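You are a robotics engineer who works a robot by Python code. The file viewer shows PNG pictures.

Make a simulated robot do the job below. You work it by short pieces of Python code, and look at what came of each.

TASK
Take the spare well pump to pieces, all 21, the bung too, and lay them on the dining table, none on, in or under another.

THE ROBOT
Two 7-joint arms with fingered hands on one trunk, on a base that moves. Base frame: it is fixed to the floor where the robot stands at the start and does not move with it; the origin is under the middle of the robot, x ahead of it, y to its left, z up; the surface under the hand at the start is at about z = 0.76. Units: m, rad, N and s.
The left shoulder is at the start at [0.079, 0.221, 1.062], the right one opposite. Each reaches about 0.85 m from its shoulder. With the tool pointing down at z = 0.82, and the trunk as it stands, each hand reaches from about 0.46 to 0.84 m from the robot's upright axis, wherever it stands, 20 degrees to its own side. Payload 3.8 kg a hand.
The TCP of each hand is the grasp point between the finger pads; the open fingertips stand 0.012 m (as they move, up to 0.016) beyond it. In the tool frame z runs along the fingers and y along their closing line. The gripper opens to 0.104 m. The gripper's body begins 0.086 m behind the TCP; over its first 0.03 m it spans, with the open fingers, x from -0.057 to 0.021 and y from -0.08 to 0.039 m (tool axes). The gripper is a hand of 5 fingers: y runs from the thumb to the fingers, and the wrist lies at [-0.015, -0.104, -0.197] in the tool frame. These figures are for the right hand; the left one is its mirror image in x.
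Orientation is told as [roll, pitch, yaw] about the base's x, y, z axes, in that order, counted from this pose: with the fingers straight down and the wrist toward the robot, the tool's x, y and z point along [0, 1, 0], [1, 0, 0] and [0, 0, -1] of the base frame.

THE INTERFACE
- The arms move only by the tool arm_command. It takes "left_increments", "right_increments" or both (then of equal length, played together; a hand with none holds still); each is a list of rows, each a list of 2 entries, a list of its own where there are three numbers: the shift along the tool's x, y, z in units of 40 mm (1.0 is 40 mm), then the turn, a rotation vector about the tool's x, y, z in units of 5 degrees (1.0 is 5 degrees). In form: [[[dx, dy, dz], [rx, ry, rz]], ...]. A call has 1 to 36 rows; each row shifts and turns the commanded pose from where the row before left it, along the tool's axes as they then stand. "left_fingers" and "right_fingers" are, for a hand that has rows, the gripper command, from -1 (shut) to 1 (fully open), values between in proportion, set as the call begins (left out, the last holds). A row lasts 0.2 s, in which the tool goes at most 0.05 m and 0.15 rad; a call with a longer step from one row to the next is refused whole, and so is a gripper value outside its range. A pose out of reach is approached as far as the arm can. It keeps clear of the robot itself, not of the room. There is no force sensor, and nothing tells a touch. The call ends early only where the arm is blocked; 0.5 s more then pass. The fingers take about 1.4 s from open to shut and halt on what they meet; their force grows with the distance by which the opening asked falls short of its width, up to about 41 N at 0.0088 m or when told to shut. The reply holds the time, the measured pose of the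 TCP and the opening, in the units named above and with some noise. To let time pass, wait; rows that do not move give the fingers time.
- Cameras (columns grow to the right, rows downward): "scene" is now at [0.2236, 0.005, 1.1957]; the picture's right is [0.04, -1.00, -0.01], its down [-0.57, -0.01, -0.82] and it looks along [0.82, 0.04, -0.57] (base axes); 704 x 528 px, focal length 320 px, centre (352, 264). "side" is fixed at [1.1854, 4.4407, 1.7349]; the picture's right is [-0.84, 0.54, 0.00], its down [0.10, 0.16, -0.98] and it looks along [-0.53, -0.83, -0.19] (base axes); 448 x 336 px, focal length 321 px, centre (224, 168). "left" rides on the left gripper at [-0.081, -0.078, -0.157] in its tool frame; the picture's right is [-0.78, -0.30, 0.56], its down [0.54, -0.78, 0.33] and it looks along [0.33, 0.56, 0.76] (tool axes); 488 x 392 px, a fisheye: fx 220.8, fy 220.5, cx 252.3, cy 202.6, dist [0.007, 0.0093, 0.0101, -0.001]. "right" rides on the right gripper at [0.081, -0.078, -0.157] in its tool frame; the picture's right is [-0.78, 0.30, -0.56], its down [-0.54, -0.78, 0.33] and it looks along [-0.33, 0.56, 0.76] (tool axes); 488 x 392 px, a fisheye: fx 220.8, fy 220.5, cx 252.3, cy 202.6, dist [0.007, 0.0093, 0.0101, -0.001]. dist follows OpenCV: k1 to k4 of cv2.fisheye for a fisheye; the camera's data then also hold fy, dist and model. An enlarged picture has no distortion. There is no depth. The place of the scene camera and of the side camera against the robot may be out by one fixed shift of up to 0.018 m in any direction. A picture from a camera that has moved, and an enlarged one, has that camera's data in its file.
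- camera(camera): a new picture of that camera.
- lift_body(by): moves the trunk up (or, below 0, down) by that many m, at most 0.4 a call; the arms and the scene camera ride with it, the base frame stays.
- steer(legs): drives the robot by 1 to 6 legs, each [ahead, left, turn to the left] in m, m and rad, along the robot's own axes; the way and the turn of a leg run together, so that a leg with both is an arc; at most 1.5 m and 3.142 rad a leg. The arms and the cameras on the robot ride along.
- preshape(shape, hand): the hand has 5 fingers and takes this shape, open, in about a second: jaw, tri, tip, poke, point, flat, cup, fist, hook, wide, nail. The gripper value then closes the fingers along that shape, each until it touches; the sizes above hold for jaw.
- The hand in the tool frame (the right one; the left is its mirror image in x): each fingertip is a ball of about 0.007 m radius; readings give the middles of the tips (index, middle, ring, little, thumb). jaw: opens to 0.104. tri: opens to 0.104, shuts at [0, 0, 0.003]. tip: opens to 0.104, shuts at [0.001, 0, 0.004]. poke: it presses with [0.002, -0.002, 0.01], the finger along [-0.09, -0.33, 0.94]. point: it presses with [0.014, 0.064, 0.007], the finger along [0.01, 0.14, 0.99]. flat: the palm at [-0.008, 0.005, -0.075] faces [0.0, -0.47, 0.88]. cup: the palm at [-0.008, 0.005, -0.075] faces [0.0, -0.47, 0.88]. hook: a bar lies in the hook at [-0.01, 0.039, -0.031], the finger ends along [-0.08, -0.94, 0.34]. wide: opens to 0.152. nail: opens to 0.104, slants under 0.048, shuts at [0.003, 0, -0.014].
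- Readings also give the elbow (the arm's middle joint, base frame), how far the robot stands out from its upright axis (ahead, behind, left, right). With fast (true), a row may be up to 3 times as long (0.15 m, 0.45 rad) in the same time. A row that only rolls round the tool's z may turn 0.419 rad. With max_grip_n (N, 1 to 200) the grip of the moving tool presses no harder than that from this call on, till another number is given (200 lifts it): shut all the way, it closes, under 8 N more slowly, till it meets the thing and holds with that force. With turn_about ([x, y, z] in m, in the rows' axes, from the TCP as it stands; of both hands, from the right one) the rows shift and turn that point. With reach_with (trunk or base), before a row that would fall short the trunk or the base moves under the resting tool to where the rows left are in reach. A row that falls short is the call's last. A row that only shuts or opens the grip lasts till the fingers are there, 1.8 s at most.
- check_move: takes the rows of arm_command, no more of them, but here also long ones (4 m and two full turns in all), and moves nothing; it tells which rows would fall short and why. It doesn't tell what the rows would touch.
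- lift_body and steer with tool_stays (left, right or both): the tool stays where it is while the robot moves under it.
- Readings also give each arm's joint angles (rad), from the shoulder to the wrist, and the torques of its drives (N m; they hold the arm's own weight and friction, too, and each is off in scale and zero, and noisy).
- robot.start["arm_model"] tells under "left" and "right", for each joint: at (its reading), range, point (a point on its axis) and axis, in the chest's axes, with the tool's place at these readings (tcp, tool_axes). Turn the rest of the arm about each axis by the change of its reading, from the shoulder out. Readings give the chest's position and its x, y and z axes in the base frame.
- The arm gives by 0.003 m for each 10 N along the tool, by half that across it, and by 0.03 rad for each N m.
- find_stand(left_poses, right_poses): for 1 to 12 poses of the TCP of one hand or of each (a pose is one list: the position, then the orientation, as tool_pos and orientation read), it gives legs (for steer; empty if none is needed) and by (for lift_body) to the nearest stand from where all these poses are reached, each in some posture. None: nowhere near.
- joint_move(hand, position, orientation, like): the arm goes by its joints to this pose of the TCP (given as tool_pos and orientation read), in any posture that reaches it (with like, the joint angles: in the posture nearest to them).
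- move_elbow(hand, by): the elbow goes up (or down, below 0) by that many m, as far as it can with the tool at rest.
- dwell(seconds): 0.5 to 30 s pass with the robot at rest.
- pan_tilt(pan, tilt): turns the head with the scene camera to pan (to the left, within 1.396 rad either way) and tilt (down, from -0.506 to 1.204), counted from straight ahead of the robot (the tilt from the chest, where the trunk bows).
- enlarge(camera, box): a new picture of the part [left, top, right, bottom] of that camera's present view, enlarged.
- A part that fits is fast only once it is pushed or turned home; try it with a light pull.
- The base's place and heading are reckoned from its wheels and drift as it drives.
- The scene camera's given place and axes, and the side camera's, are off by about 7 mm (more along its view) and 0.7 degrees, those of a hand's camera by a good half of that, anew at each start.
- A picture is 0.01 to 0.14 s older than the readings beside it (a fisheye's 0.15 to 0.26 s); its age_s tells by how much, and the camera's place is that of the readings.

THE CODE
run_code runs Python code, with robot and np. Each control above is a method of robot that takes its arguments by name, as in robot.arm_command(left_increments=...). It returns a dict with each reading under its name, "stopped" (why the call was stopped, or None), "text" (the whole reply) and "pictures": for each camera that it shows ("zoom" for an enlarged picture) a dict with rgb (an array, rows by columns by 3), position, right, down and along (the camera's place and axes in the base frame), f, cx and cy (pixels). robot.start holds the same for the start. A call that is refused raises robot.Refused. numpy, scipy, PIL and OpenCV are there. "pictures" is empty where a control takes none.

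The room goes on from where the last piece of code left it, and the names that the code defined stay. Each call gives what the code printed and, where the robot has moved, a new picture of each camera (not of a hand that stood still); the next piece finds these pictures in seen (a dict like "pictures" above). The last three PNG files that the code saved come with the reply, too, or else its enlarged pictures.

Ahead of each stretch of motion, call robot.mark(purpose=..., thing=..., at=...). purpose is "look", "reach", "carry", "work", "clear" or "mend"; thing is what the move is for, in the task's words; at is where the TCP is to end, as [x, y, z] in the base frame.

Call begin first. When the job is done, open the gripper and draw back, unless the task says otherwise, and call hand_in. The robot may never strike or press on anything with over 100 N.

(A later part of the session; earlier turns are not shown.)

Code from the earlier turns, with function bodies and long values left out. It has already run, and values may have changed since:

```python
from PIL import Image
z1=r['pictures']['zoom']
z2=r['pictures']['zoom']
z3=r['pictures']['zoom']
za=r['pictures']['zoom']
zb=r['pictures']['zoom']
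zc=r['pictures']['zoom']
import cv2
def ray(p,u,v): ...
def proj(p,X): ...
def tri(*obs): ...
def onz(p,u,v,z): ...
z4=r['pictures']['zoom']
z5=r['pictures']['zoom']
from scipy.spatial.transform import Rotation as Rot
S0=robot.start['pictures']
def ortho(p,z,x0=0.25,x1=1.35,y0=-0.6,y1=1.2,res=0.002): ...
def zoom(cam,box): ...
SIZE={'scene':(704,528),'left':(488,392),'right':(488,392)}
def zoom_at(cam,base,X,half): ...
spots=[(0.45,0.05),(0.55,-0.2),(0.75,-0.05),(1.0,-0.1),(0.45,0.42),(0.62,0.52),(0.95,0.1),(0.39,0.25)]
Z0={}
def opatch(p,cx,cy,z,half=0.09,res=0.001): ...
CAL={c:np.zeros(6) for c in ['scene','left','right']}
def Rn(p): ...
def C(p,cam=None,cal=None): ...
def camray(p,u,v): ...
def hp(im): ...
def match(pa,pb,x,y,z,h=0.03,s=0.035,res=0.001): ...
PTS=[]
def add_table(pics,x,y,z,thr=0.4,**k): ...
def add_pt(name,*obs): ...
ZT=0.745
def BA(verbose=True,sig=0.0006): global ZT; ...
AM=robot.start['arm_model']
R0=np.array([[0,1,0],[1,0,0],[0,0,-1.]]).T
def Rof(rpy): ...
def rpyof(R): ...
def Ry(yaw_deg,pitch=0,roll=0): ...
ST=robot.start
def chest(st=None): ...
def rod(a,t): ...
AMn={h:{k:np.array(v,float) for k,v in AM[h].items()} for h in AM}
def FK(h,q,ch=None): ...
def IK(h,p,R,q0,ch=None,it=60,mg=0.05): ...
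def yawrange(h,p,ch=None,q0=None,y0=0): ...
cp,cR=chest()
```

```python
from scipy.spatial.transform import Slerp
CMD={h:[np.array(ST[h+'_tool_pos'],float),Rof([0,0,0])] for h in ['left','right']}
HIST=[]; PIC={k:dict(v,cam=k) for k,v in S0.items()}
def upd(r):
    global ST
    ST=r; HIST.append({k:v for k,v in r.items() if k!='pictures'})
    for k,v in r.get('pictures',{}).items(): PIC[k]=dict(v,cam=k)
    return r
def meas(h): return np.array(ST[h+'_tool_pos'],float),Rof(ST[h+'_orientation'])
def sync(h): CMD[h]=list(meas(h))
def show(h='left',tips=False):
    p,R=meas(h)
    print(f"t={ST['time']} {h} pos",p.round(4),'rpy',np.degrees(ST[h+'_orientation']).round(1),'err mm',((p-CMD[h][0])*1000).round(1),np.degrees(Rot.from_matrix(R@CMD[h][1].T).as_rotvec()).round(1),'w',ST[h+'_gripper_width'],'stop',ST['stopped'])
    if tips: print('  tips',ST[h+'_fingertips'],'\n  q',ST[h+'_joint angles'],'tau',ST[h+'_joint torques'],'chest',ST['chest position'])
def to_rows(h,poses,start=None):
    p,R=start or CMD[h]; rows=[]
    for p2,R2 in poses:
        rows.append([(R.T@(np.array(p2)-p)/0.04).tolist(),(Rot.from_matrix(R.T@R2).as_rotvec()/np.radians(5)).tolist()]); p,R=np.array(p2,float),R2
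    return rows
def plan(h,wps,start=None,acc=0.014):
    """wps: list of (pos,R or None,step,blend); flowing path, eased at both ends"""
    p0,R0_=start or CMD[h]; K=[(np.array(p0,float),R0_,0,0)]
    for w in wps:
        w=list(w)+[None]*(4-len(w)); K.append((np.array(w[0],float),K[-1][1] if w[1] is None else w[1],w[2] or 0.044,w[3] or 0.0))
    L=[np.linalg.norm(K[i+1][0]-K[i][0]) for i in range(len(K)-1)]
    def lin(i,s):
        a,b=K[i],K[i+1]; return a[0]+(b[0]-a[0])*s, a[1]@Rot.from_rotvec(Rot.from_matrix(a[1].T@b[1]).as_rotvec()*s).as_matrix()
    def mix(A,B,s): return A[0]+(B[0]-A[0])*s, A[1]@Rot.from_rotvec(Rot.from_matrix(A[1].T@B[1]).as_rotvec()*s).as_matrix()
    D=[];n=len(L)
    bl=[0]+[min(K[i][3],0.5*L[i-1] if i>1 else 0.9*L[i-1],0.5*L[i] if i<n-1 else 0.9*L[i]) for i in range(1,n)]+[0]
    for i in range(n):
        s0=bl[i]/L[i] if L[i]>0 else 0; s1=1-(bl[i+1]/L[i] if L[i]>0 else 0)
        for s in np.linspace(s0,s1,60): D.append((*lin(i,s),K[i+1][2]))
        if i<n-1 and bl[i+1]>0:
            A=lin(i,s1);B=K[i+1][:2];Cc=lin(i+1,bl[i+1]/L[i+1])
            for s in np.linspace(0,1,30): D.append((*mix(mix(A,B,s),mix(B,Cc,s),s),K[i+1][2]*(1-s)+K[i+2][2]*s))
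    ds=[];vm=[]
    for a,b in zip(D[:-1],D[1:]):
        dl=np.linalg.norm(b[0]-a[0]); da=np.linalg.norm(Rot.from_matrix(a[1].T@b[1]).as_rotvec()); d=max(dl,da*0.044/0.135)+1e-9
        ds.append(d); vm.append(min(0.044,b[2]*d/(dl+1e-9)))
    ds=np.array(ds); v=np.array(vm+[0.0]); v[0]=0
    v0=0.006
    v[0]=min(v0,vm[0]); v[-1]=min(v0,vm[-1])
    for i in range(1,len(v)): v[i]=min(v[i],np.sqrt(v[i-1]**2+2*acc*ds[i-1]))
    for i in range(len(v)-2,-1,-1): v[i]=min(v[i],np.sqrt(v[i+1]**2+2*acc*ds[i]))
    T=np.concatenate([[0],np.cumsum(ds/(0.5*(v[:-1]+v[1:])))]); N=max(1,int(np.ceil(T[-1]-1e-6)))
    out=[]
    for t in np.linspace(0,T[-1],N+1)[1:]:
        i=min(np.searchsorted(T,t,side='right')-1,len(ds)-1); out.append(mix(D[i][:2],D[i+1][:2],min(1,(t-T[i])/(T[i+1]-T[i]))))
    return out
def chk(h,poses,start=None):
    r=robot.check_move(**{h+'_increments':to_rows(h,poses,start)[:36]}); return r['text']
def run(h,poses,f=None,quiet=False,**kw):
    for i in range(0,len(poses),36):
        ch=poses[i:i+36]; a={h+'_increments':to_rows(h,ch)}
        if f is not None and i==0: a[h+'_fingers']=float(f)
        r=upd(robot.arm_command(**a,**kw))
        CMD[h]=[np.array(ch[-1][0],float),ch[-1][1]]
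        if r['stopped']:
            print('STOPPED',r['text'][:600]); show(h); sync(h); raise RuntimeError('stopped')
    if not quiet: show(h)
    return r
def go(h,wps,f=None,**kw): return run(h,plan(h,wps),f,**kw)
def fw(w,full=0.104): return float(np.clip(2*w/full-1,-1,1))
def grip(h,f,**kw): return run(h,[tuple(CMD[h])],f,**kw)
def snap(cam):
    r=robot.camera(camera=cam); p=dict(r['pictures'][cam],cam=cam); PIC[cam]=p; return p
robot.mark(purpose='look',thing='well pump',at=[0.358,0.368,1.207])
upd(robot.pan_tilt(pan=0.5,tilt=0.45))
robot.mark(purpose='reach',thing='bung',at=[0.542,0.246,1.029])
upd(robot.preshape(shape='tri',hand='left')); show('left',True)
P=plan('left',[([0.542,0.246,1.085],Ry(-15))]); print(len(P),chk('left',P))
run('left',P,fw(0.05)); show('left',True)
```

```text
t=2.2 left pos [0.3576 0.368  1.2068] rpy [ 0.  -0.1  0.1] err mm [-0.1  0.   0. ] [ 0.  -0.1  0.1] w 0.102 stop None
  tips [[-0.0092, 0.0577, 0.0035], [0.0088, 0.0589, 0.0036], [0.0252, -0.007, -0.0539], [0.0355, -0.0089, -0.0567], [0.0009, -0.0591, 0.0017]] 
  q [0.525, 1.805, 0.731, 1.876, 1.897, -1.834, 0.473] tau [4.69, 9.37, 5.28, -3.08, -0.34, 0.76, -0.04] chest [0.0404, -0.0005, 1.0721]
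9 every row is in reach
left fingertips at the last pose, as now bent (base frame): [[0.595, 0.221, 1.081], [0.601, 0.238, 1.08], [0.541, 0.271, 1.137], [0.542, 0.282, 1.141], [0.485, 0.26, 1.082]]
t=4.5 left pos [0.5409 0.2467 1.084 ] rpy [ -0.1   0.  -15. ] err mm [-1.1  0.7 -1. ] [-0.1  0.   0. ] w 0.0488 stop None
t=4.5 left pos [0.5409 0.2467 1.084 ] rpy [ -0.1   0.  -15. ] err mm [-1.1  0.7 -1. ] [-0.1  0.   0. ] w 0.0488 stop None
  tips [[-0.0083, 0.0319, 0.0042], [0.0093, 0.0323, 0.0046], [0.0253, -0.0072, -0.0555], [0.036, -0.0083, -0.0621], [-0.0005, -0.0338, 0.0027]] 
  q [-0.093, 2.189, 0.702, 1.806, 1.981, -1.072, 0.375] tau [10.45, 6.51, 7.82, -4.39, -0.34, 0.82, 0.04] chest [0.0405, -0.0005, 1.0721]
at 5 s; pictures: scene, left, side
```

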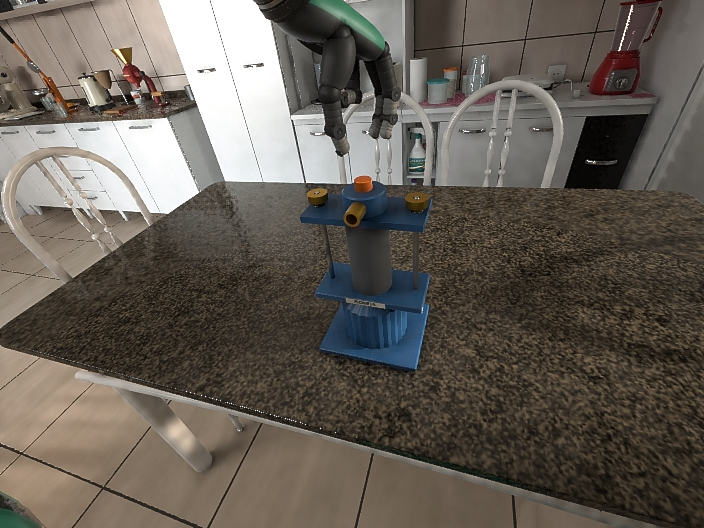

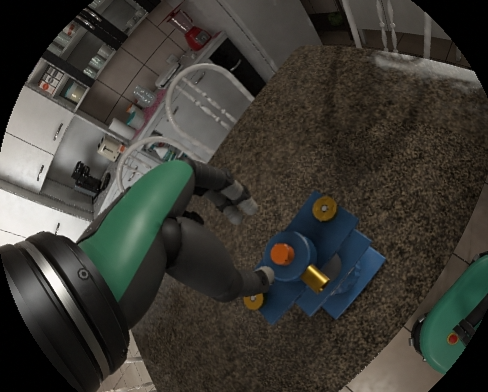

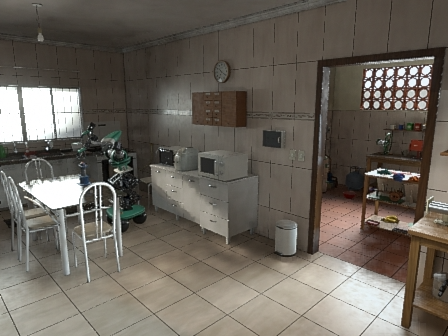

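```python
snap('left');snap('scene')
Z1={}
for c in ['scene','left']:
    for i,s in enumerate(spots):
        Z1[c,i]=zoom_at(c,PIC[c],[*s,0.745],60 if c=='scene' else 42)
for i,s in enumerate(spots):
    for d in [(0,0),(0.03,0.04)]:
        print(i,add_table([Z0['left',i],Z0['scene',i],Z0['right',i],Z1['left',i],Z1['scene',i]],s[0]+d[0],s[1]+d[1],ZT,thr=0.6))
y1=zoom_at('left',PIC['left'],[0.543,0.246,1.005],75)
y2=zoom_at('scene',PIC['scene'],[0.543,0.246,1.03],85)
Image.fromarray(y1['rgb']).resize((976,976),Image.LANCZOS).save('a.png')
Image.fromarray(y2['rgb']).resize((1408,1056),Image.LANCZOS).save('b.png')
```

```text
0 [(np.float64(0.0001), np.float64(0.0001), 0.99), (np.float64(0.0003), np.float64(-0.0003), 0.98), (np.float64(-0.0022), np.float64(-0.0021), 0.99), (np.float64(0.0021), np.float64(-0.0021), 0.99)]
0 [(np.float64(0.0), np.float64(0.0001), 0.99), (np.float64(0.0002), np.float64(-0.0003), 0.97), (np.float64(-0.0018), np.float64(-0.002), 0.98), (np.float64(0.0019), np.float64(-0.0021), 0.98)]
1 [(np.float64(-0.0002), np.float64(0.0002), 0.97), (np.float64(0.0001), np.float64(0.0), 0.98), (np.float64(-0.0022), np.float64(-0.005), 0.98), (np.float64(0.002), np.float64(-0.0017), 0.45)]
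1 [(np.float64(-0.0003), np.float64(0.0002), 0.97), (np.float64(-0.0001), np.float64(-0.0), 0.98), (np.float64(-0.0018), np.float64(-0.0049), 0.97), (np.float64(0.0019), np.float64(-0.002), 0.9)]
2 [(np.float64(-0.0001), np.float64(-0.0), 0.98), (np.float64(0.0001), np.float64(-0.0004), 0.96), (np.float64(0.0002), np.float64(-0.0047), 0.96), (np.float64(0.002), np.float64(-0.002), 0.98)]
2 [(np.float64(-0.0001), np.float64(-0.0001), 0.98), (np.float64(-0.0), np.float64(-0.0004), 0.97), (np.float64(0.0007), np.float64(-0.0045), 0.95), (np.float64(0.0018), np.float64(-0.002), 0.98)]
3 [(np.float64(-0.0003), np.float64(-0.0001), 0.97), (np.float64(-0.0001), np.float64(-0.0), 0.98), (np.float64(0.004), np.float64(-0.0071), 0.97), (np.float64(0.0018), np.float64(-0.002), 0.98)]
3 [(np.float64(-0.0004), np.float64(-0.0001), 0.97), (np.float64(-0.0003), np.float64(-0.0001), 0.98), (np.float64(0.0044), np.float64(-0.0068), 0.95), (np.float64(0.0016), np.float64(-0.0019), 0.97)]
4 [(np.float64(-0.0001), np.float64(-0.0), 0.99), (np.float64(0.0003), np.float64(0.0), 0.96), (np.float64(-0.0007), np.float64(-0.0005), 0.95), (np.float64(0.0015), np.float64(-0.0027), 0.95)]
4 [(np.float64(-0.0002), np.float64(-0.0001), 0.98), (np.float64(0.0002), np.float64(-0.0001), 0.97), (np.float64(-0.0004), np.float64(-0.0006), 0.95), (np.float64(0.0013), np.float64(-0.0029), 0.98)]
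5 [(np.float64(-0.0003), np.float64(-0.0), 0.95), (np.float64(-0.0001), np.float64(-0.0004), 0.95), (np.float64(0.0008), np.float64(-0.0007), 0.96), (np.float64(0.0008), np.float64(-0.0029), 0.94)]
5 [(np.float64(-0.0004), np.float64(-0.0001), 0.93), (np.float64(-0.0004), np.float64(-0.0006), 0.95), (np.float64(0.0009), np.float64(-0.0007), 0.89), (np.float64(0.0006), np.float64(-0.003), 0.92)]
6 [(np.float64(-0.0008), np.float64(-0.0001), 0.98), (np.float64(-0.0007), np.float64(-0.0003), 0.96), (np.float64(0.0025), np.float64(-0.0044), 0.94), (np.float64(0.0008), np.float64(-0.002), 0.98)]
6 [(np.float64(-0.0009), np.float64(-0.0001), 0.98), (np.float64(-0.0008), np.float64(-0.0003), 0.97), (np.float64(0.0029), np.float64(-0.0041), 0.98), (np.float64(0.0006), np.float64(-0.002), 0.96)]
7 [(np.float64(-0.0), np.float64(0.0), 0.98), (np.float64(0.0001), np.float64(-0.0002), 0.97), (np.float64(-0.0018), np.float64(-0.0007), 0.97), (np.float64(0.0018), np.float64(-0.0023), 0.97)]
7 [(np.float64(-0.0001), np.float64(0.0), 0.98), (np.float64(0.0), np.float64(-0.0004), 0.96), (np.float64(-0.0015), np.float64(-0.0007), 0.95), (np.float64(0.0016), np.float64(-0.0024), 0.94)]
at 5 s; pictures: a.png, b.png
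```

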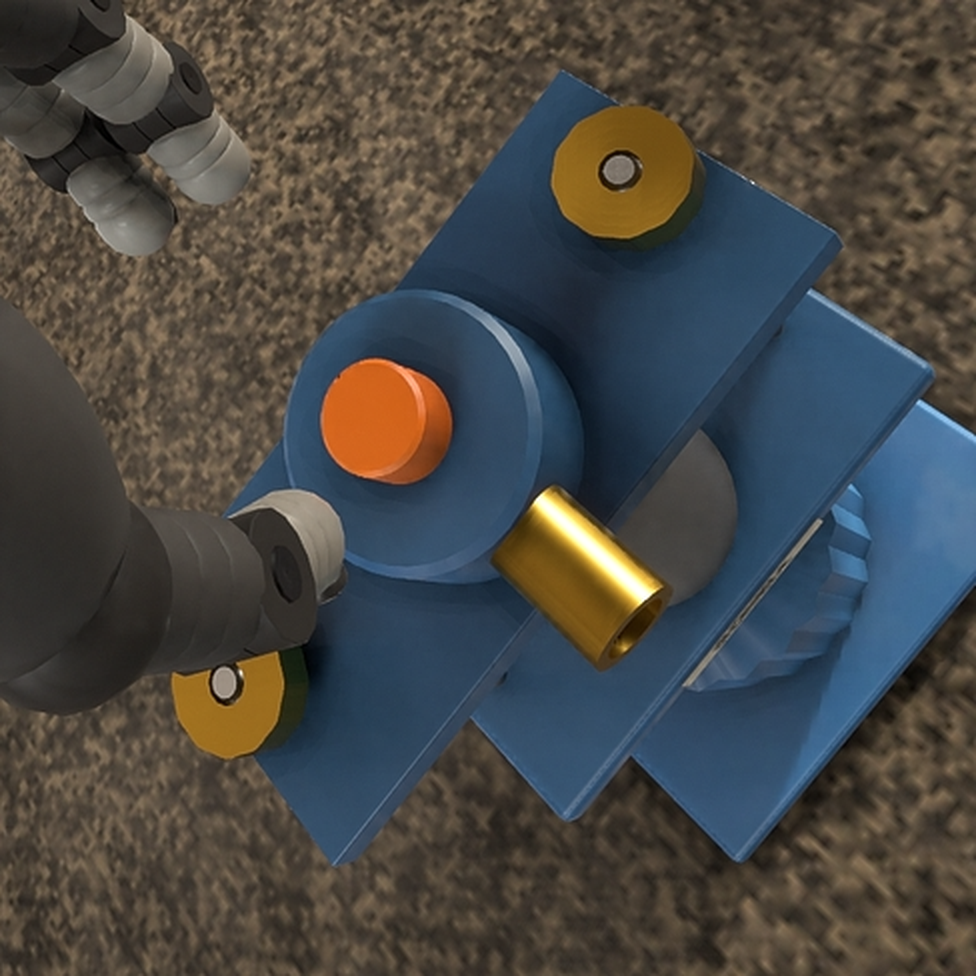

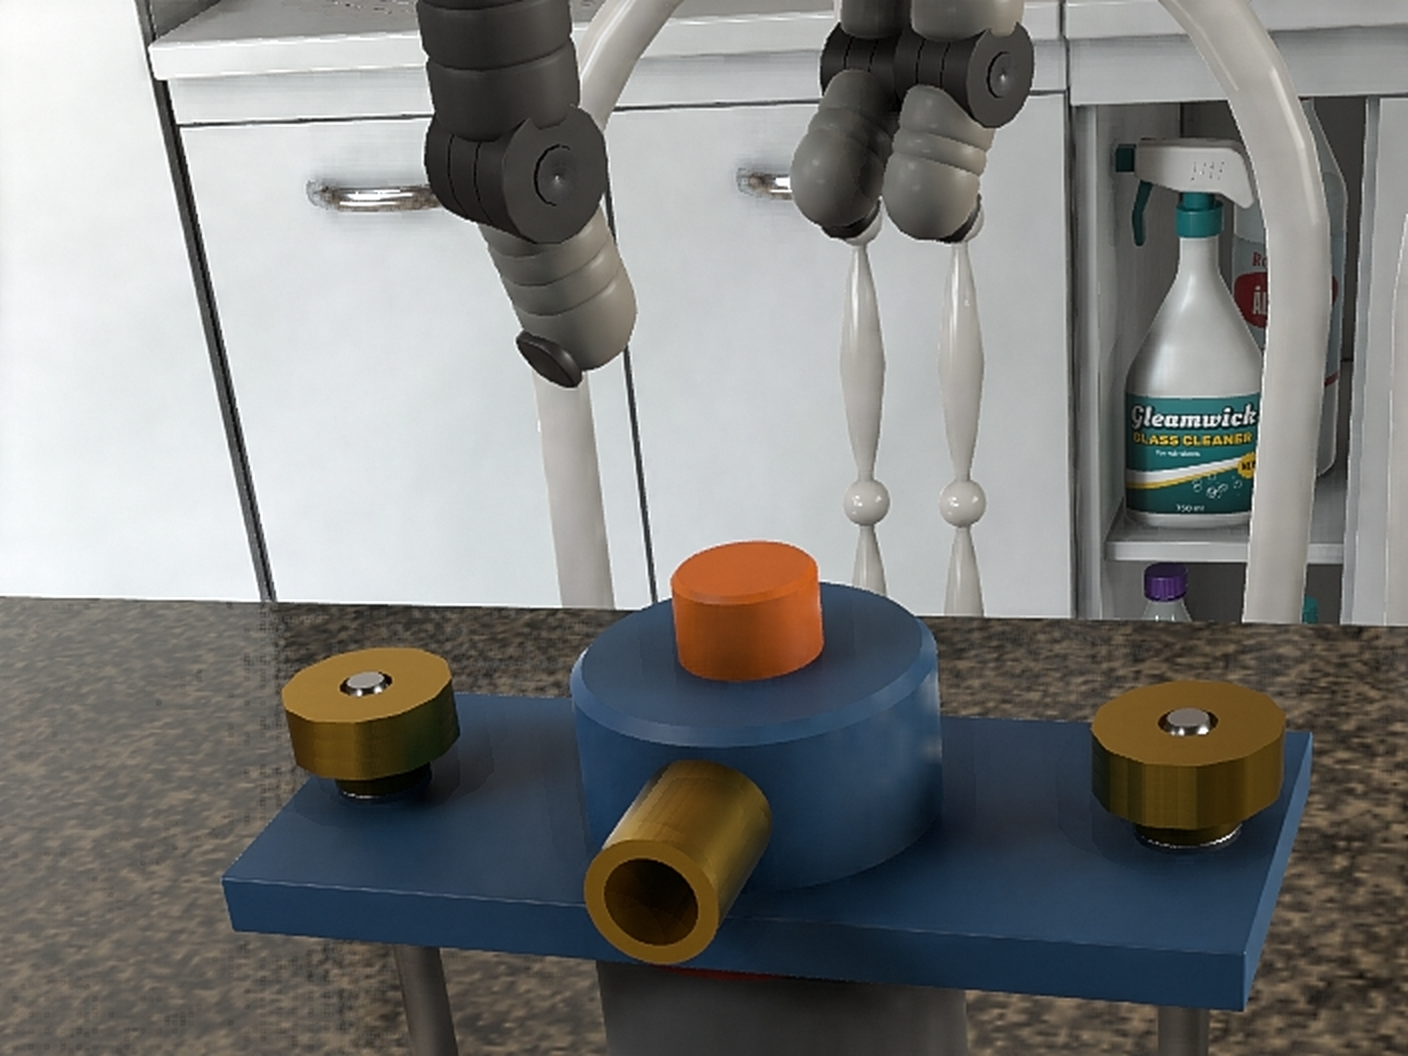

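```python
SH=np.zeros(3)
def C(p,cam=None):
    cam=cam or p['cam']; c=CAL[cam]
    R=Rn(p); R2=R@Rot.from_rotvec(c[:3]).as_matrix()
    q=dict(p); q['position']=p['position']+R@c[3:6]+(SH if cam=='scene' else 0); q['right'],q['down'],q['along']=R2[:,0],R2[:,1],R2[:,2]; q['cam']=cam
    return q
def BA(verbose=True,sig=0.0006):
    global ZT,SH
    cams=['scene','left','right']
    views={}; O=[]
    for k,P in enumerate(PTS):
        for p,u,v,s in P['obs']:
            key=None
            for kk,vv in views.items():
                if cams[vv[1]]==p['cam'] and np.linalg.norm(vv[2]-p['position'])<0.0008 and np.abs(vv[3]-Rn(p)).max()<0.003: key=kk
            if key is None: key=len(views); views[key]=(key,cams.index(p['cam']),p['position'],Rn(p))
            O.append((k,key,camray(p,u,v),s))
    V=sorted(views.values(),key=lambda a:a[0]); nv=len(V); n=len(PTS)
    vc=np.array([v[1] for v in V]); vp=np.array([v[2] for v in V]); vR=np.array([v[3] for v in V])
    ok=np.array([o[0] for o in O]); ov=np.array([o[1] for o in O]); od=np.array([o[2] for o in O]); os_=np.array([o[3] for o in O])
    e1=np.cross(od,[0,1,0]); e1/=np.linalg.norm(e1,axis=1)[:,None]; e2=np.cross(od,e1)
    tab=np.array([P['kind']=='table' for P in PTS])
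    pri=np.array([[0.009]*3+[0.006]*3,[0.005]*3+[0.003]*3,[0.005]*3+[0.003]*3]); g=22
    def f(x):
        c=x[:18].reshape(3,6); zt=x[18]; dv=x[g:g+6*nv].reshape(nv,6); X=x[g+6*nv:].reshape(n,3)
        cc=c[vc]+dv
        R=vR@Rot.from_rotvec(cc[:,:3]).as_matrix(); pos=vp+np.einsum('nij,nj->ni',vR,cc[:,3:])+(vc==0)[:,None]*x[19:22]
        d=np.einsum('nji,nj->ni',R[ov],X[ok]-pos[ov]); d/=np.linalg.norm(d,axis=1)[:,None]
        return np.concatenate([(d*e1).sum(1)/sig/os_,(d*e2).sum(1)/sig/os_,(c/pri).ravel(),x[19:22]/0.008,(dv/np.array([0.0007]*3+[0.0003]*3)).ravel(),(X[tab,2]-zt)/0.0001])
    x=np.concatenate([np.array([CAL[c] for c in cams]).ravel(),[ZT],SH,np.zeros(6*nv),np.array([P['X'] for P in PTS]).ravel()])
    for it in range(9):
        r=f(x); J=np.stack([(f(x+1e-6*e)-r)/1e-6 for e in np.eye(len(x))],1)
        w=np.ones(len(r)); m=2*len(O); w[:m]=1/np.sqrt(1+(r[:m]/2.5)**2) if it>1 else 1
        dx=np.linalg.solve((J*w[:,None]).T@(J*w[:,None]),-(J*w[:,None]).T@(r*w)); x+=dx
        if it>3 and abs(dx).max()<2e-5: break
    r=f(x); cov=np.linalg.inv((J*w[:,None]).T@(J*w[:,None])); sd=np.sqrt(np.diag(cov))
    for i,c in enumerate(cams): CAL[c]=x[6*i:6*i+6]
    ZT=x[18]; SH=x[19:22]; X=x[g+6*nv:].reshape(n,3); SX=sd[g+6*nv:].reshape(n,3)
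    for P,xx in zip(PTS,X): P['X']=xx
    if verbose:
        print('rms',np.sqrt((r[:m]**2).mean()).round(2),'max',abs(r[:m]).max().round(1),'ZT',ZT.round(4),'+-',sd[18].round(4),'views',nv,'pts',n,'SH',SH.round(4),'viewdev',np.abs(x[g:g+6*nv].reshape(nv,6)).max(0).round(4))
        for i,c in enumerate(cams): print(c,CAL[c].round(4),sd[6*i:6*i+6].round(4))
        for k,P in enumerate(PTS):
            if P['kind']=='free': print(P['name'],P['X'].round(4),SX[k].round(4),np.hypot(r[:m//2],r[m//2:m])[ok==k].round(1))
def PT(name): return [P for P in PTS if P.get('name')==name][0]
def more(name,*obs): PT(name)['obs']+=[(p,u,v,1.0) for p,u,v in obs]
more('rodL',(y1,224.5/2,683/2),(y2,365/2,680/2))
more('rodR',(y1,620/2,170/2),(y2,1188/2,718/2))
more('bung',(y1,370/2,418/2),(y2,744/2,568/2))
more('headFR',(y1,834/2,232/2),(y2,1246/2,954/2))
PTS.remove(PT('spout')) if False else None
PTS[:]=[P for P in PTS if P.get('name')!='spout']
add_pt('headFL',(za,52,415),(z4,53,224),(y1,333/2,865/2),(y2,222/2,880/2))
add_pt('headBR',(zb,524,183),(z4,447,278),(y1,560/2,70/2),(y2,1312/2,732/2))
BA()
```

```text
rms 0.47 max 4.0 ZT 0.7598 +- 0.0027 views 5 pts 46 SH [-0.0036  0.0006  0.0021] viewdev [0.0028 0.0009 0.0005 0.0001 0.0002 0.0002]
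scene [ 0.0141  0.0058 -0.0046 -0.0063 -0.0036  0.009 ] [0.001  0.0023 0.0016 0.0014 0.0044 0.0022]
left [-0.0023  0.0022  0.0012  0.0044 -0.0013  0.0033] [0.0018 0.0014 0.002  0.002  0.0019 0.0021]
right [ 0.0002 -0.0028  0.0047 -0.0016  0.0021 -0.0077] [0.0018 0.0016 0.0023 0.0018 0.0018 0.0019]
rodL [0.5266 0.3095 1.0135] [0.0022 0.0022 0.0024] [0.5 0.9 2.1 1.  0.4]
rodR [0.5471 0.1791 1.0136] [0.0021 0.002  0.0024] [0.4 1.6 1.7 1.5 0.4]
bung [0.5364 0.2441 1.0347] [0.0022 0.0021 0.0023] [1.8 3.3 1.  1.2 0.6]
headFR [0.516  0.1602 0.995 ] [0.002  0.0019 0.0024] [0.6 0.9 4.2 1.1 0.4]
headFL [0.4911 0.3178 0.995 ] [0.0022 0.0022 0.0024] [1.2 2.3 0.6 0.8]
headBR [0.5828 0.1709 0.9949] [0.0022 0.002  0.0024] [0.7 0.3 0.4 0.8]
at 5 s; pictures: none, as the robot has not moved
```

```python
def tips(h='left'):
    p,R=meas(h); return p+np.array(ST[h+'_fingertips'])@R.T
def overlay(p,name,spheres=(),circles=(),pts=(),lines=(),sc=2):
    q=C(p); im=np.array(Image.fromarray(p['rgb']).resize((p['rgb'].shape[1]*sc,p['rgb'].shape[0]*sc),Image.LANCZOS))
    t=np.linspace(0,2*np.pi,49)
    def pl(X,col):
        uv=proj(q,X)*sc-0.5
        cv2.polylines(im,[np.round(np.clip(uv,-5000,5000)*16).astype(np.int32)],False,col,1,cv2.LINE_AA,4)
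    for c,r in spheres:
        d=c-q['position']; d/=np.linalg.norm(d); a=np.cross(d,[0,0,1]); a/=np.linalg.norm(a); b=np.cross(d,a)
        pl(c+r*(np.outer(np.cos(t),a)+np.outer(np.sin(t),b)),(0,255,0))
    for c,r in circles: pl(np.array(c)+r*np.stack([np.cos(t),np.sin(t),0*t],1),(255,0,255))
    for L in lines: pl(np.array(L,float),(0,255,255))
    for X in pts:
        u,v=proj(q,np.array(X,float))[0]*sc; cv2.drawMarker(im,(int(u),int(v)),(255,0,0),cv2.MARKER_CROSS,10)
    if name: Image.fromarray(im).save(name)
    return im
T=tips()
B=PT('bung')['X']; RL=PT('rodL')['X']; RR=PT('rodR')['X']; AX=(RL+RR)/2
circ=[([*AX[:2],1.0335],0.0115),([*AX[:2],1.022],0.0115),([*AX[:2],1.020],0.029),([*AX[:2],0.995],0.029)]+[([*r[:2],z],0.015) for r in (RL,RR) for z in (1.0125,1.0025)]
overlay(y1,'a.png',[(t,0.007) for t in T],circ); overlay(y2,'b.png',[(t,0.007) for t in T],circ)
print(AX,np.linalg.norm(RL-RR),np.degrees(np.arctan2(*(RL-RR)[[1,0]]))-90)
```

```text
[0.53681677 0.24430249 1.01357232] 0.13201549110013014 8.935783507121442
at 5 s; pictures: a.png, b.png
```

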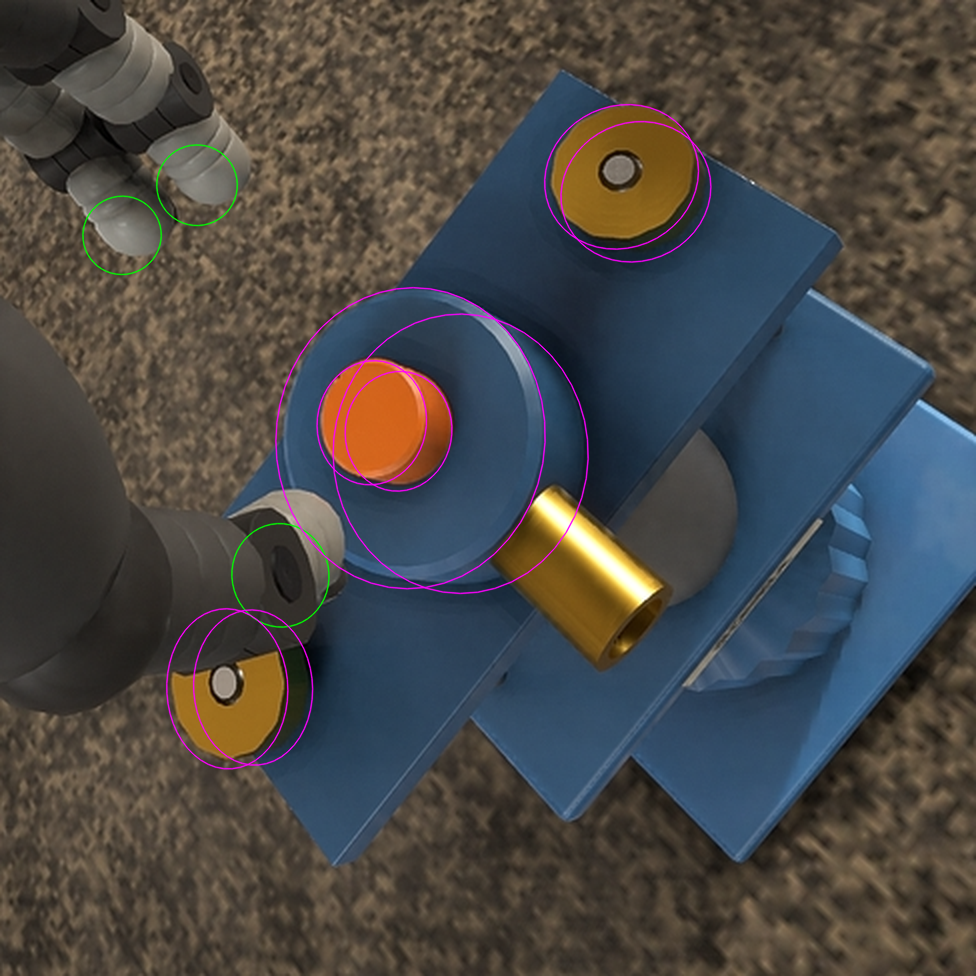

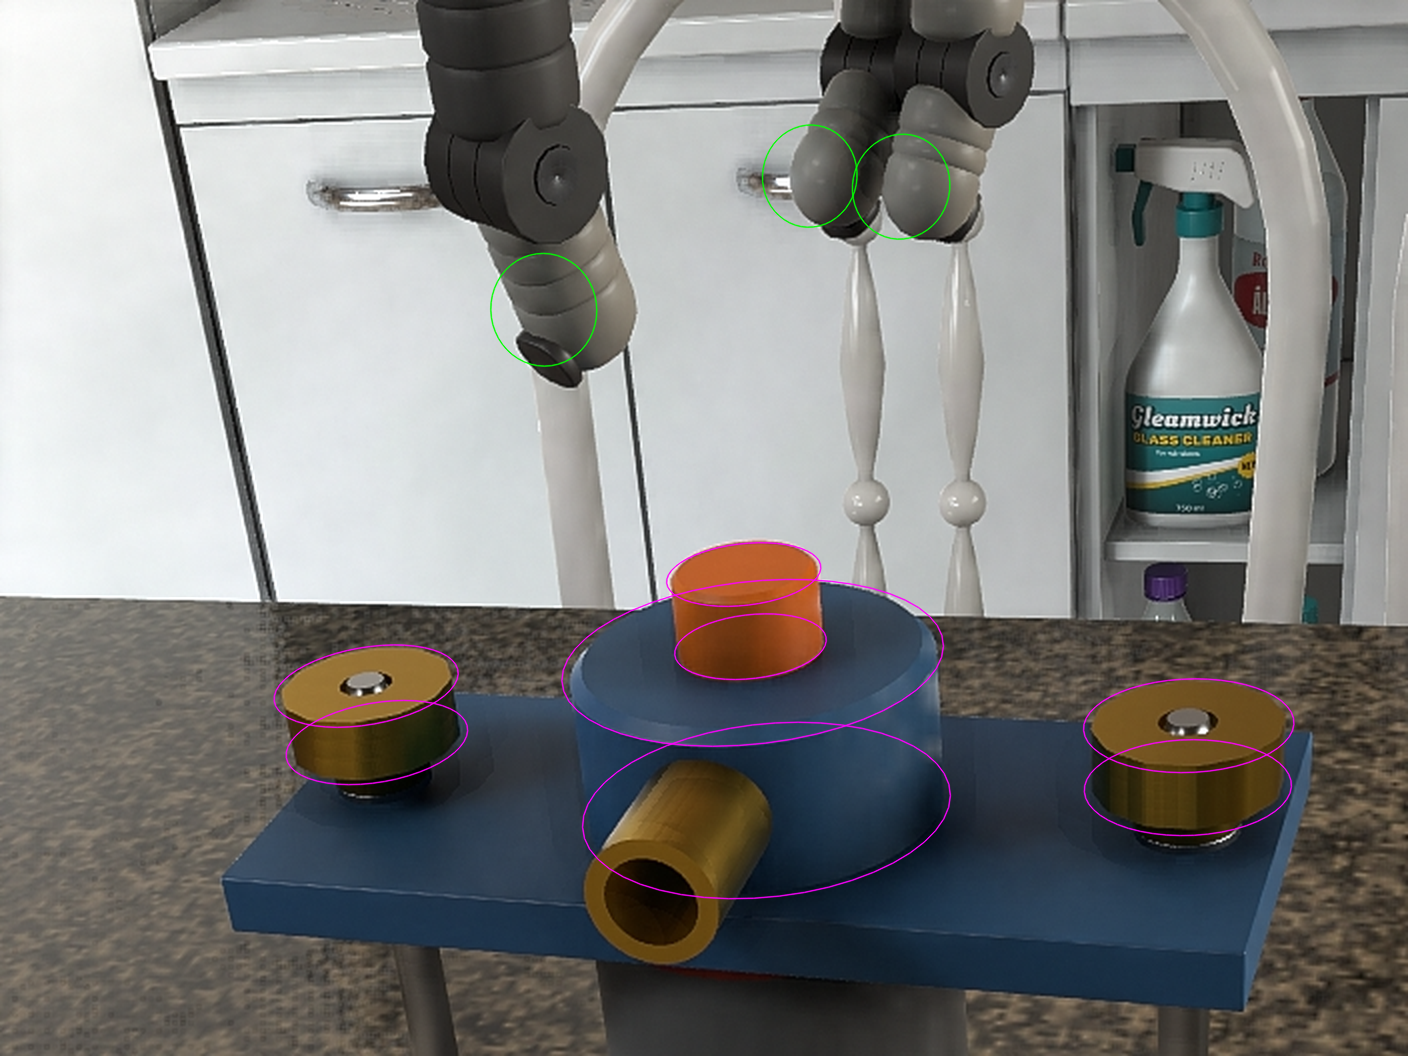

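```python
y3=zoom_at('left',PIC['left'],T[:2].mean(0),41); y4=zoom_at('left',PIC['left'],T[4],41); y5=zoom_at('scene',PIC['scene'],T[[0,1,4]].mean(0),59)
sp=[(t,0.007) for t in T[[0,1,4]]]
Image.fromarray(np.hstack([overlay(y3,None,sp),overlay(y4,None,sp)])).save('a.png'); overlay(y5,'b.png',sp)
for p in (y3,y4,y5): print(2*proj(C(p),T[[0,1,4]]).round(1))
```

```text
[[ 513.2  439.2]
 [ 351.2  547.4]
 [ 693.4 1281.6]]
[[ 250.4 -270.4]
 [ 109.2 -176. ]
 [ 407.4  463.8]]
[[987.6 554. ]
 [856.2 538.8]
 [473.8 731. ]]
at 5 s; pictures: a.png, b.png
```

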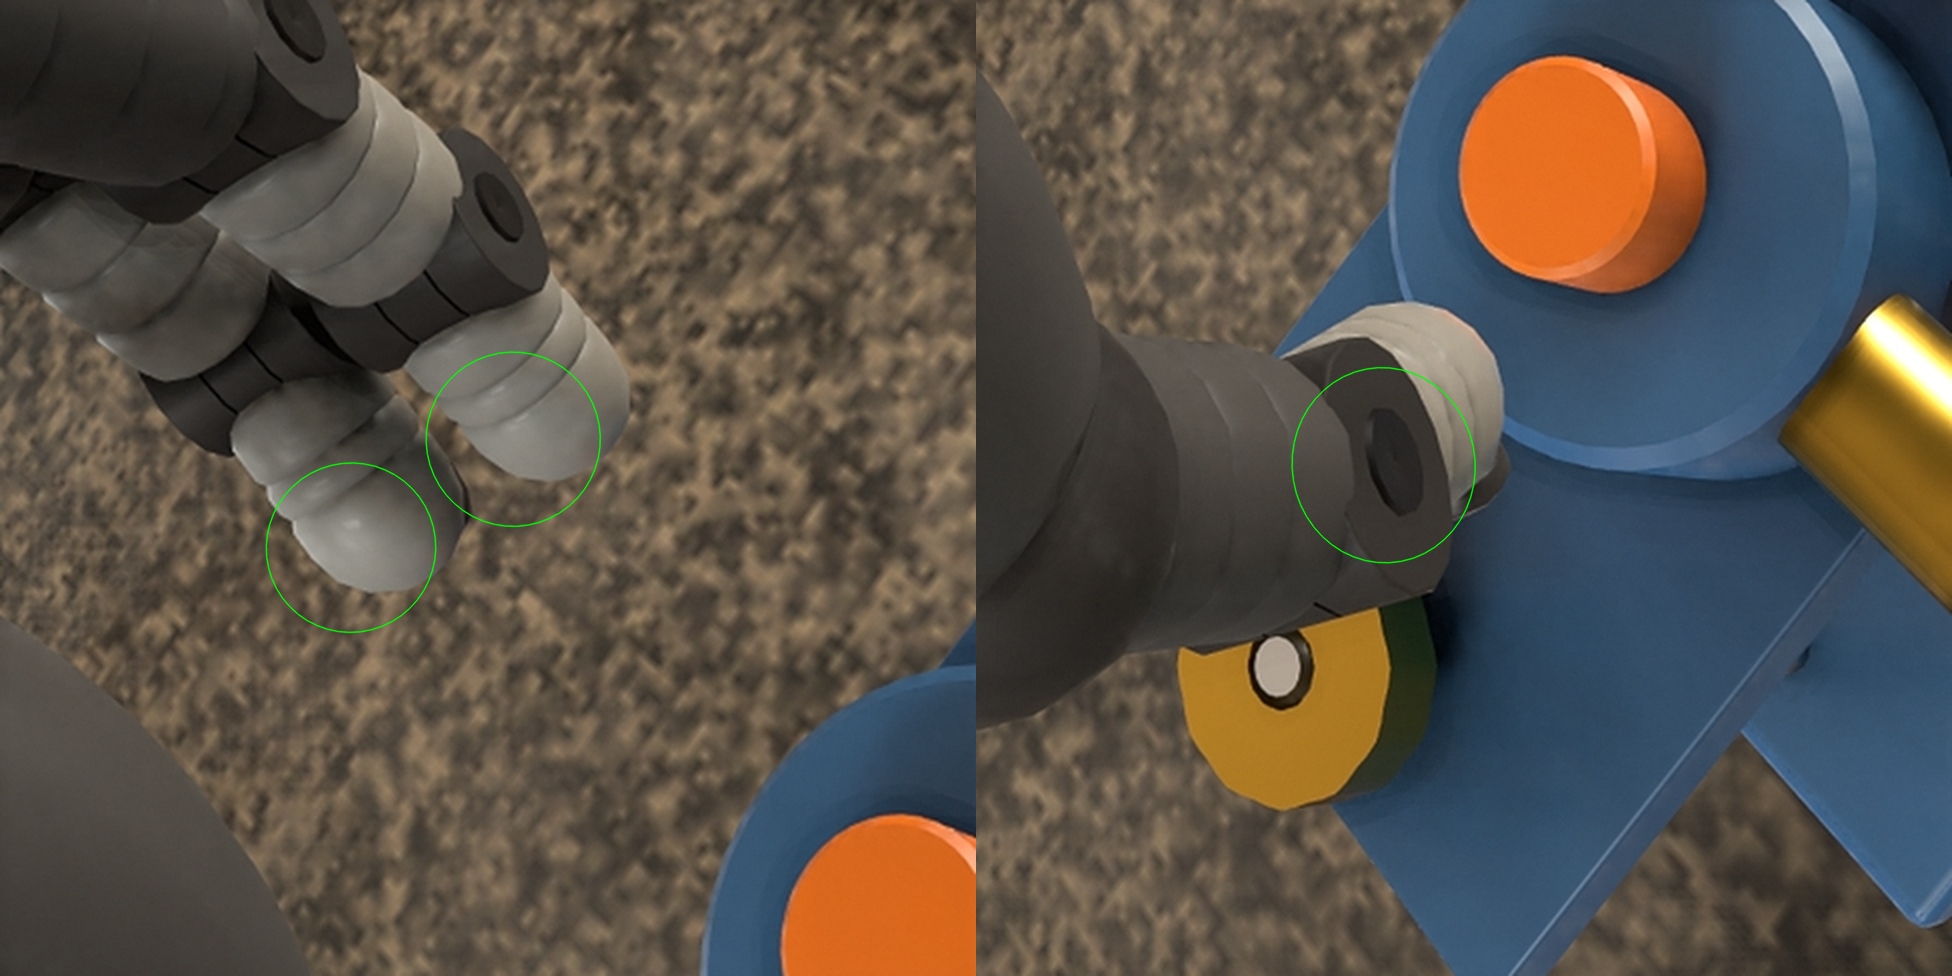

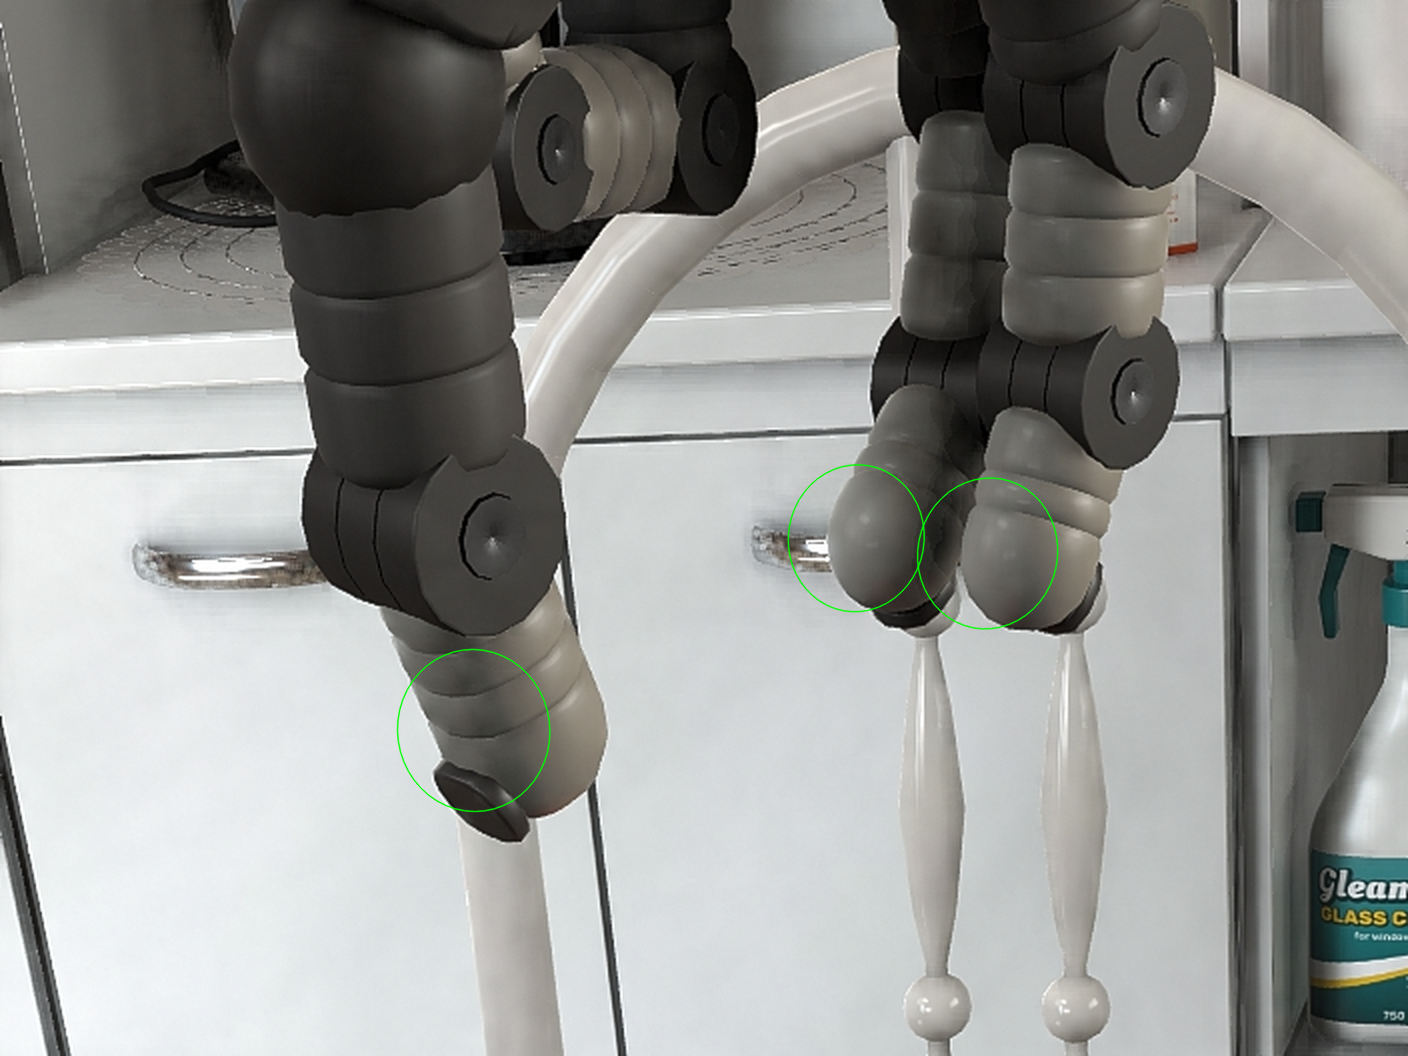

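```python
def BA(verbose=True,sig=0.0006):
    global ZT,SH
    cams=['scene','left','right']
    views={}; O=[]
    for k,P in enumerate(PTS):
        for p,u,v,s in P['obs']:
            key=None
            for kk,vv in views.items():
                if cams[vv[1]]==p['cam'] and np.linalg.norm(vv[2]-p['position'])<0.0008 and np.abs(vv[3]-Rn(p)).max()<0.003: key=kk
            if key is None: key=len(views); views[key]=(key,cams.index(p['cam']),p['position'],Rn(p))
            O.append((k,key,camray(p,u,v),s))
    V=sorted(views.values(),key=lambda a:a[0]); nv=len(V); n=len(PTS)
    vc=np.array([v[1] for v in V]); vp=np.array([v[2] for v in V]); vR=np.array([v[3] for v in V])
    ok=np.array([o[0] for o in O]); ov=np.array([o[1] for o in O]); od=np.array([o[2] for o in O]); os_=np.array([o[3] for o in O])
    e1=np.cross(od,[0,1,0]); e1/=np.linalg.norm(e1,axis=1)[:,None]; e2=np.cross(od,e1)
    tab=np.array([P['kind']=='table' for P in PTS]); kn=np.array([P['kind']=='known' for P in PTS]); KX=np.array([P['X0'] for P in PTS if P['kind']=='known']).reshape(-1,3)
    pri=np.array([[0.009]*3+[0.006]*3,[0.005]*3+[0.003]*3,[0.005]*3+[0.003]*3]); g=22
    def f(x):
        c=x[:18].reshape(3,6); zt=x[18]; dv=x[g:g+6*nv].reshape(nv,6); X=x[g+6*nv:].reshape(n,3)
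        cc=c[vc]+dv
        R=vR@Rot.from_rotvec(cc[:,:3]).as_matrix(); pos=vp+np.einsum('nij,nj->ni',vR,cc[:,3:])+(vc==0)[:,None]*x[19:22]
        d=np.einsum('nji,nj->ni',R[ov],X[ok]-pos[ov]); d/=np.linalg.norm(d,axis=1)[:,None]
        return np.concatenate([(d*e1).sum(1)/sig/os_,(d*e2).sum(1)/sig/os_,(c/pri).ravel(),x[19:22]/0.008,(dv/np.array([0.0012]*3+[0.0003]*3)).ravel(),(X[tab,2]-zt)/0.0001,((X[kn]-KX)/0.0007).ravel()])
    x=np.concatenate([np.array([CAL[c] for c in cams]).ravel(),[ZT],SH,np.zeros(6*nv),np.array([P['X'] for P in PTS]).ravel()])
    for it in range(9):
        r=f(x); J=np.stack([(f(x+1e-6*e)-r)/1e-6 for e in np.eye(len(x))],1)
        w=np.ones(len(r)); m=2*len(O); w[:m]=1/np.sqrt(1+(r[:m]/2.5)**2) if it>1 else 1
        dx=np.linalg.solve((J*w[:,None]).T@(J*w[:,None]),-(J*w[:,None]).T@(r*w)); x+=dx
        if it>3 and abs(dx).max()<2e-5: break
    r=f(x); cov=np.linalg.inv((J*w[:,None]).T@(J*w[:,None])); sd=np.sqrt(np.diag(cov))
    for i,c in enumerate(cams): CAL[c]=x[6*i:6*i+6]
    ZT=x[18]; SH=x[19:22]; X=x[g+6*nv:].reshape(n,3); SX=sd[g+6*nv:].reshape(n,3)
    for P,xx in zip(PTS,X): P['X']=xx
    if verbose:
        print('rms',np.sqrt((r[:m]**2).mean()).round(2),'max',abs(r[:m]).max().round(1),'ZT',ZT.round(4),'+-',sd[18].round(4),'views',nv,'pts',n,'SH',SH.round(4))
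        print('viewdev',[(cams[c],(d*1000).round(1).tolist()) for c,d in zip(vc,x[g:g+6*nv].reshape(nv,6))])
        for i,c in enumerate(cams): print(c,CAL[c].round(4),sd[6*i:6*i+6].round(4))
        for k,P in enumerate(PTS):
            if P['kind']=='free': print(P['name'],P['X'].round(4),SX[k].round(4),np.hypot(r[:m//2],r[m//2:m])[ok==k].round(1))
            if P['kind']=='known': print('known',((P['X']-P['X0'])*1000).round(1))
def add_known(X,*obs): PTS.append(dict(kind='known',X=np.array(X),X0=np.array(X),obs=[(p,u,v,2.5) for p,u,v in obs]))
add_known(T[0],(y3,548/2,396/2),(y5,1031/2,556/2))
add_known(T[1],(y3,381/2,509/2),(y5,897/2,538/2))
add_known(T[4],(y4,432/2,415/2),(y5,522/2,738/2))
BA()
```

```text
rms 0.47 max 4.5 ZT 0.7599 +- 0.001 views 5 pts 49 SH [-0.0039  0.0023  0.0023]
viewdev [('left', [3.1, 1.0, -0.1, 0.0, -0.2, -0.1]), ('scene', [-0.0, 0.2, -0.5, 0.1, -0.0, 0.0]), ('right', [0.1, -0.2, 0.2, -0.0, 0.0, -0.1]), ('left', [-3.4, -0.9, 0.1, -0.0, 0.2, 0.1]), ('scene', [0.3, -0.1, 0.4, -0.1, 0.0, -0.0])]
scene [ 0.014   0.0031 -0.006  -0.0069 -0.0037  0.0089] [0.0012 0.0019 0.0016 0.0014 0.0044 0.0022]
left [-0.0041  0.0008 -0.0007  0.0025  0.0009  0.0031] [0.0016 0.0015 0.0018 0.0006 0.0006 0.0008]
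right [ 0.0019 -0.0042  0.0027 -0.0033  0.0009 -0.0091] [0.0018 0.0017 0.0022 0.0009 0.0008 0.0009]
rodL [0.5257 0.313  1.0138] [0.0006 0.0005 0.0007] [0.5 0.9 1.8 0.9 0.5]
rodR [0.5465 0.1825 1.0139] [0.0006 0.0005 0.0007] [0.3 1.6 1.8 1.6 0.6]
bung [0.5357 0.2475 1.035 ] [0.0006 0.0005 0.0007] [1.5 3.4 0.8 0.9 0.4]
headFR [0.5155 0.1635 0.9953] [0.0006 0.0005 0.0007] [0.5 0.9 4.7 1.1 0.1]
headFL [0.4901 0.3212 0.9953] [0.0006 0.0006 0.0007] [1.2 2.3 0.6 0.8]
headBR [0.5823 0.1744 0.9952] [0.0006 0.0005 0.0007] [0.7 0.3 0.2 0.7]
known [-0.1 -0.3 -0. ]
known [-0.2  0.   0.1]
known [ 0.5 -0.  -0.1]
at 5 s; pictures: none, as the robot has not moved
```

```python
RL=PT('rodL')['X'].copy(); RR=PT('rodR')['X'].copy(); AX=(RL+RR)/2
ax=AX[:2]
go('left',[([*ax,1.055],None,0.02,0.008),([*ax,1.0355],None,0.008)],fw(0.042))
grip('left',-1,max_grip_n=25); show('left',True)
g1=zoom_at('scene',PIC['scene'],[*ax,1.03],59)
run('left',[(CMD['left'][0]+[0,0,0.0015*i],CMD['left'][1]) for i in range(1,5)]); show('left',True)
g2=zoom_at('scene',PIC['scene'],[*ax,1.03],59)
```

```text
t=6.0 left pos [0.5359 0.2456 1.033 ] rpy [ -0.1  -0.1 -15. ] err mm [-0.2 -2.1 -2.5] [-0.1 -0.   0. ] w 0.0417 stop None
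t=7.1 left pos [0.5359 0.2457 1.0334] rpy [ -0.1  -0.1 -15. ] err mm [-0.2 -2.  -2.1] [-0.1 -0.   0. ] w 0.0253 stop None
t=7.1 left pos [0.5359 0.2457 1.0334] rpy [ -0.1  -0.1 -15. ] err mm [-0.2 -2.  -2.1] [-0.1 -0.   0. ] w 0.0253 stop None
  tips [[-0.0088, 0.0219, 0.0035], [0.0092, 0.0258, 0.0043], [0.0246, -0.0074, -0.0554], [0.0368, -0.0067, -0.061], [-0.0003, -0.0162, 0.0028]] 
  q [-0.099, 2.126, 0.627, 1.929, 1.871, -0.983, 0.447] tau [9.61, 6.46, 7.08, -3.61, -0.37, 0.65, -0.08] chest [0.0402, -0.0006, 1.0721]
t=8.7 left pos [0.5348 0.2464 1.0358] rpy [ -0.1   0.6 -15. ] err mm [-1.3 -1.3 -5.7] [ 0.   0.6 -0. ] w 0.0166 stop None
t=8.7 left pos [0.5348 0.2464 1.0358] rpy [ -0.1   0.6 -15. ] err mm [-1.3 -1.3 -5.7] [ 0.   0.6 -0. ] w 0.0166 stop None
  tips [[-0.0075, 0.0156, 0.0028], [0.0105, 0.0171, 0.0028], [0.0246, -0.005, -0.0651], [0.0371, -0.0064, -0.0709], [-0.001, -0.007, 0.0016]] 
  q [-0.099, 2.129, 0.63, 1.923, 1.883, -0.997, 0.438] tau [14.74, 6.74, 11.47, -8.0, -1.19, 2.03, 0.03] chest [0.0407, -0.0003, 1.072]
at 9 s; pictures: scene, left, side, 066_zoom.png, 068_zoom.png
```

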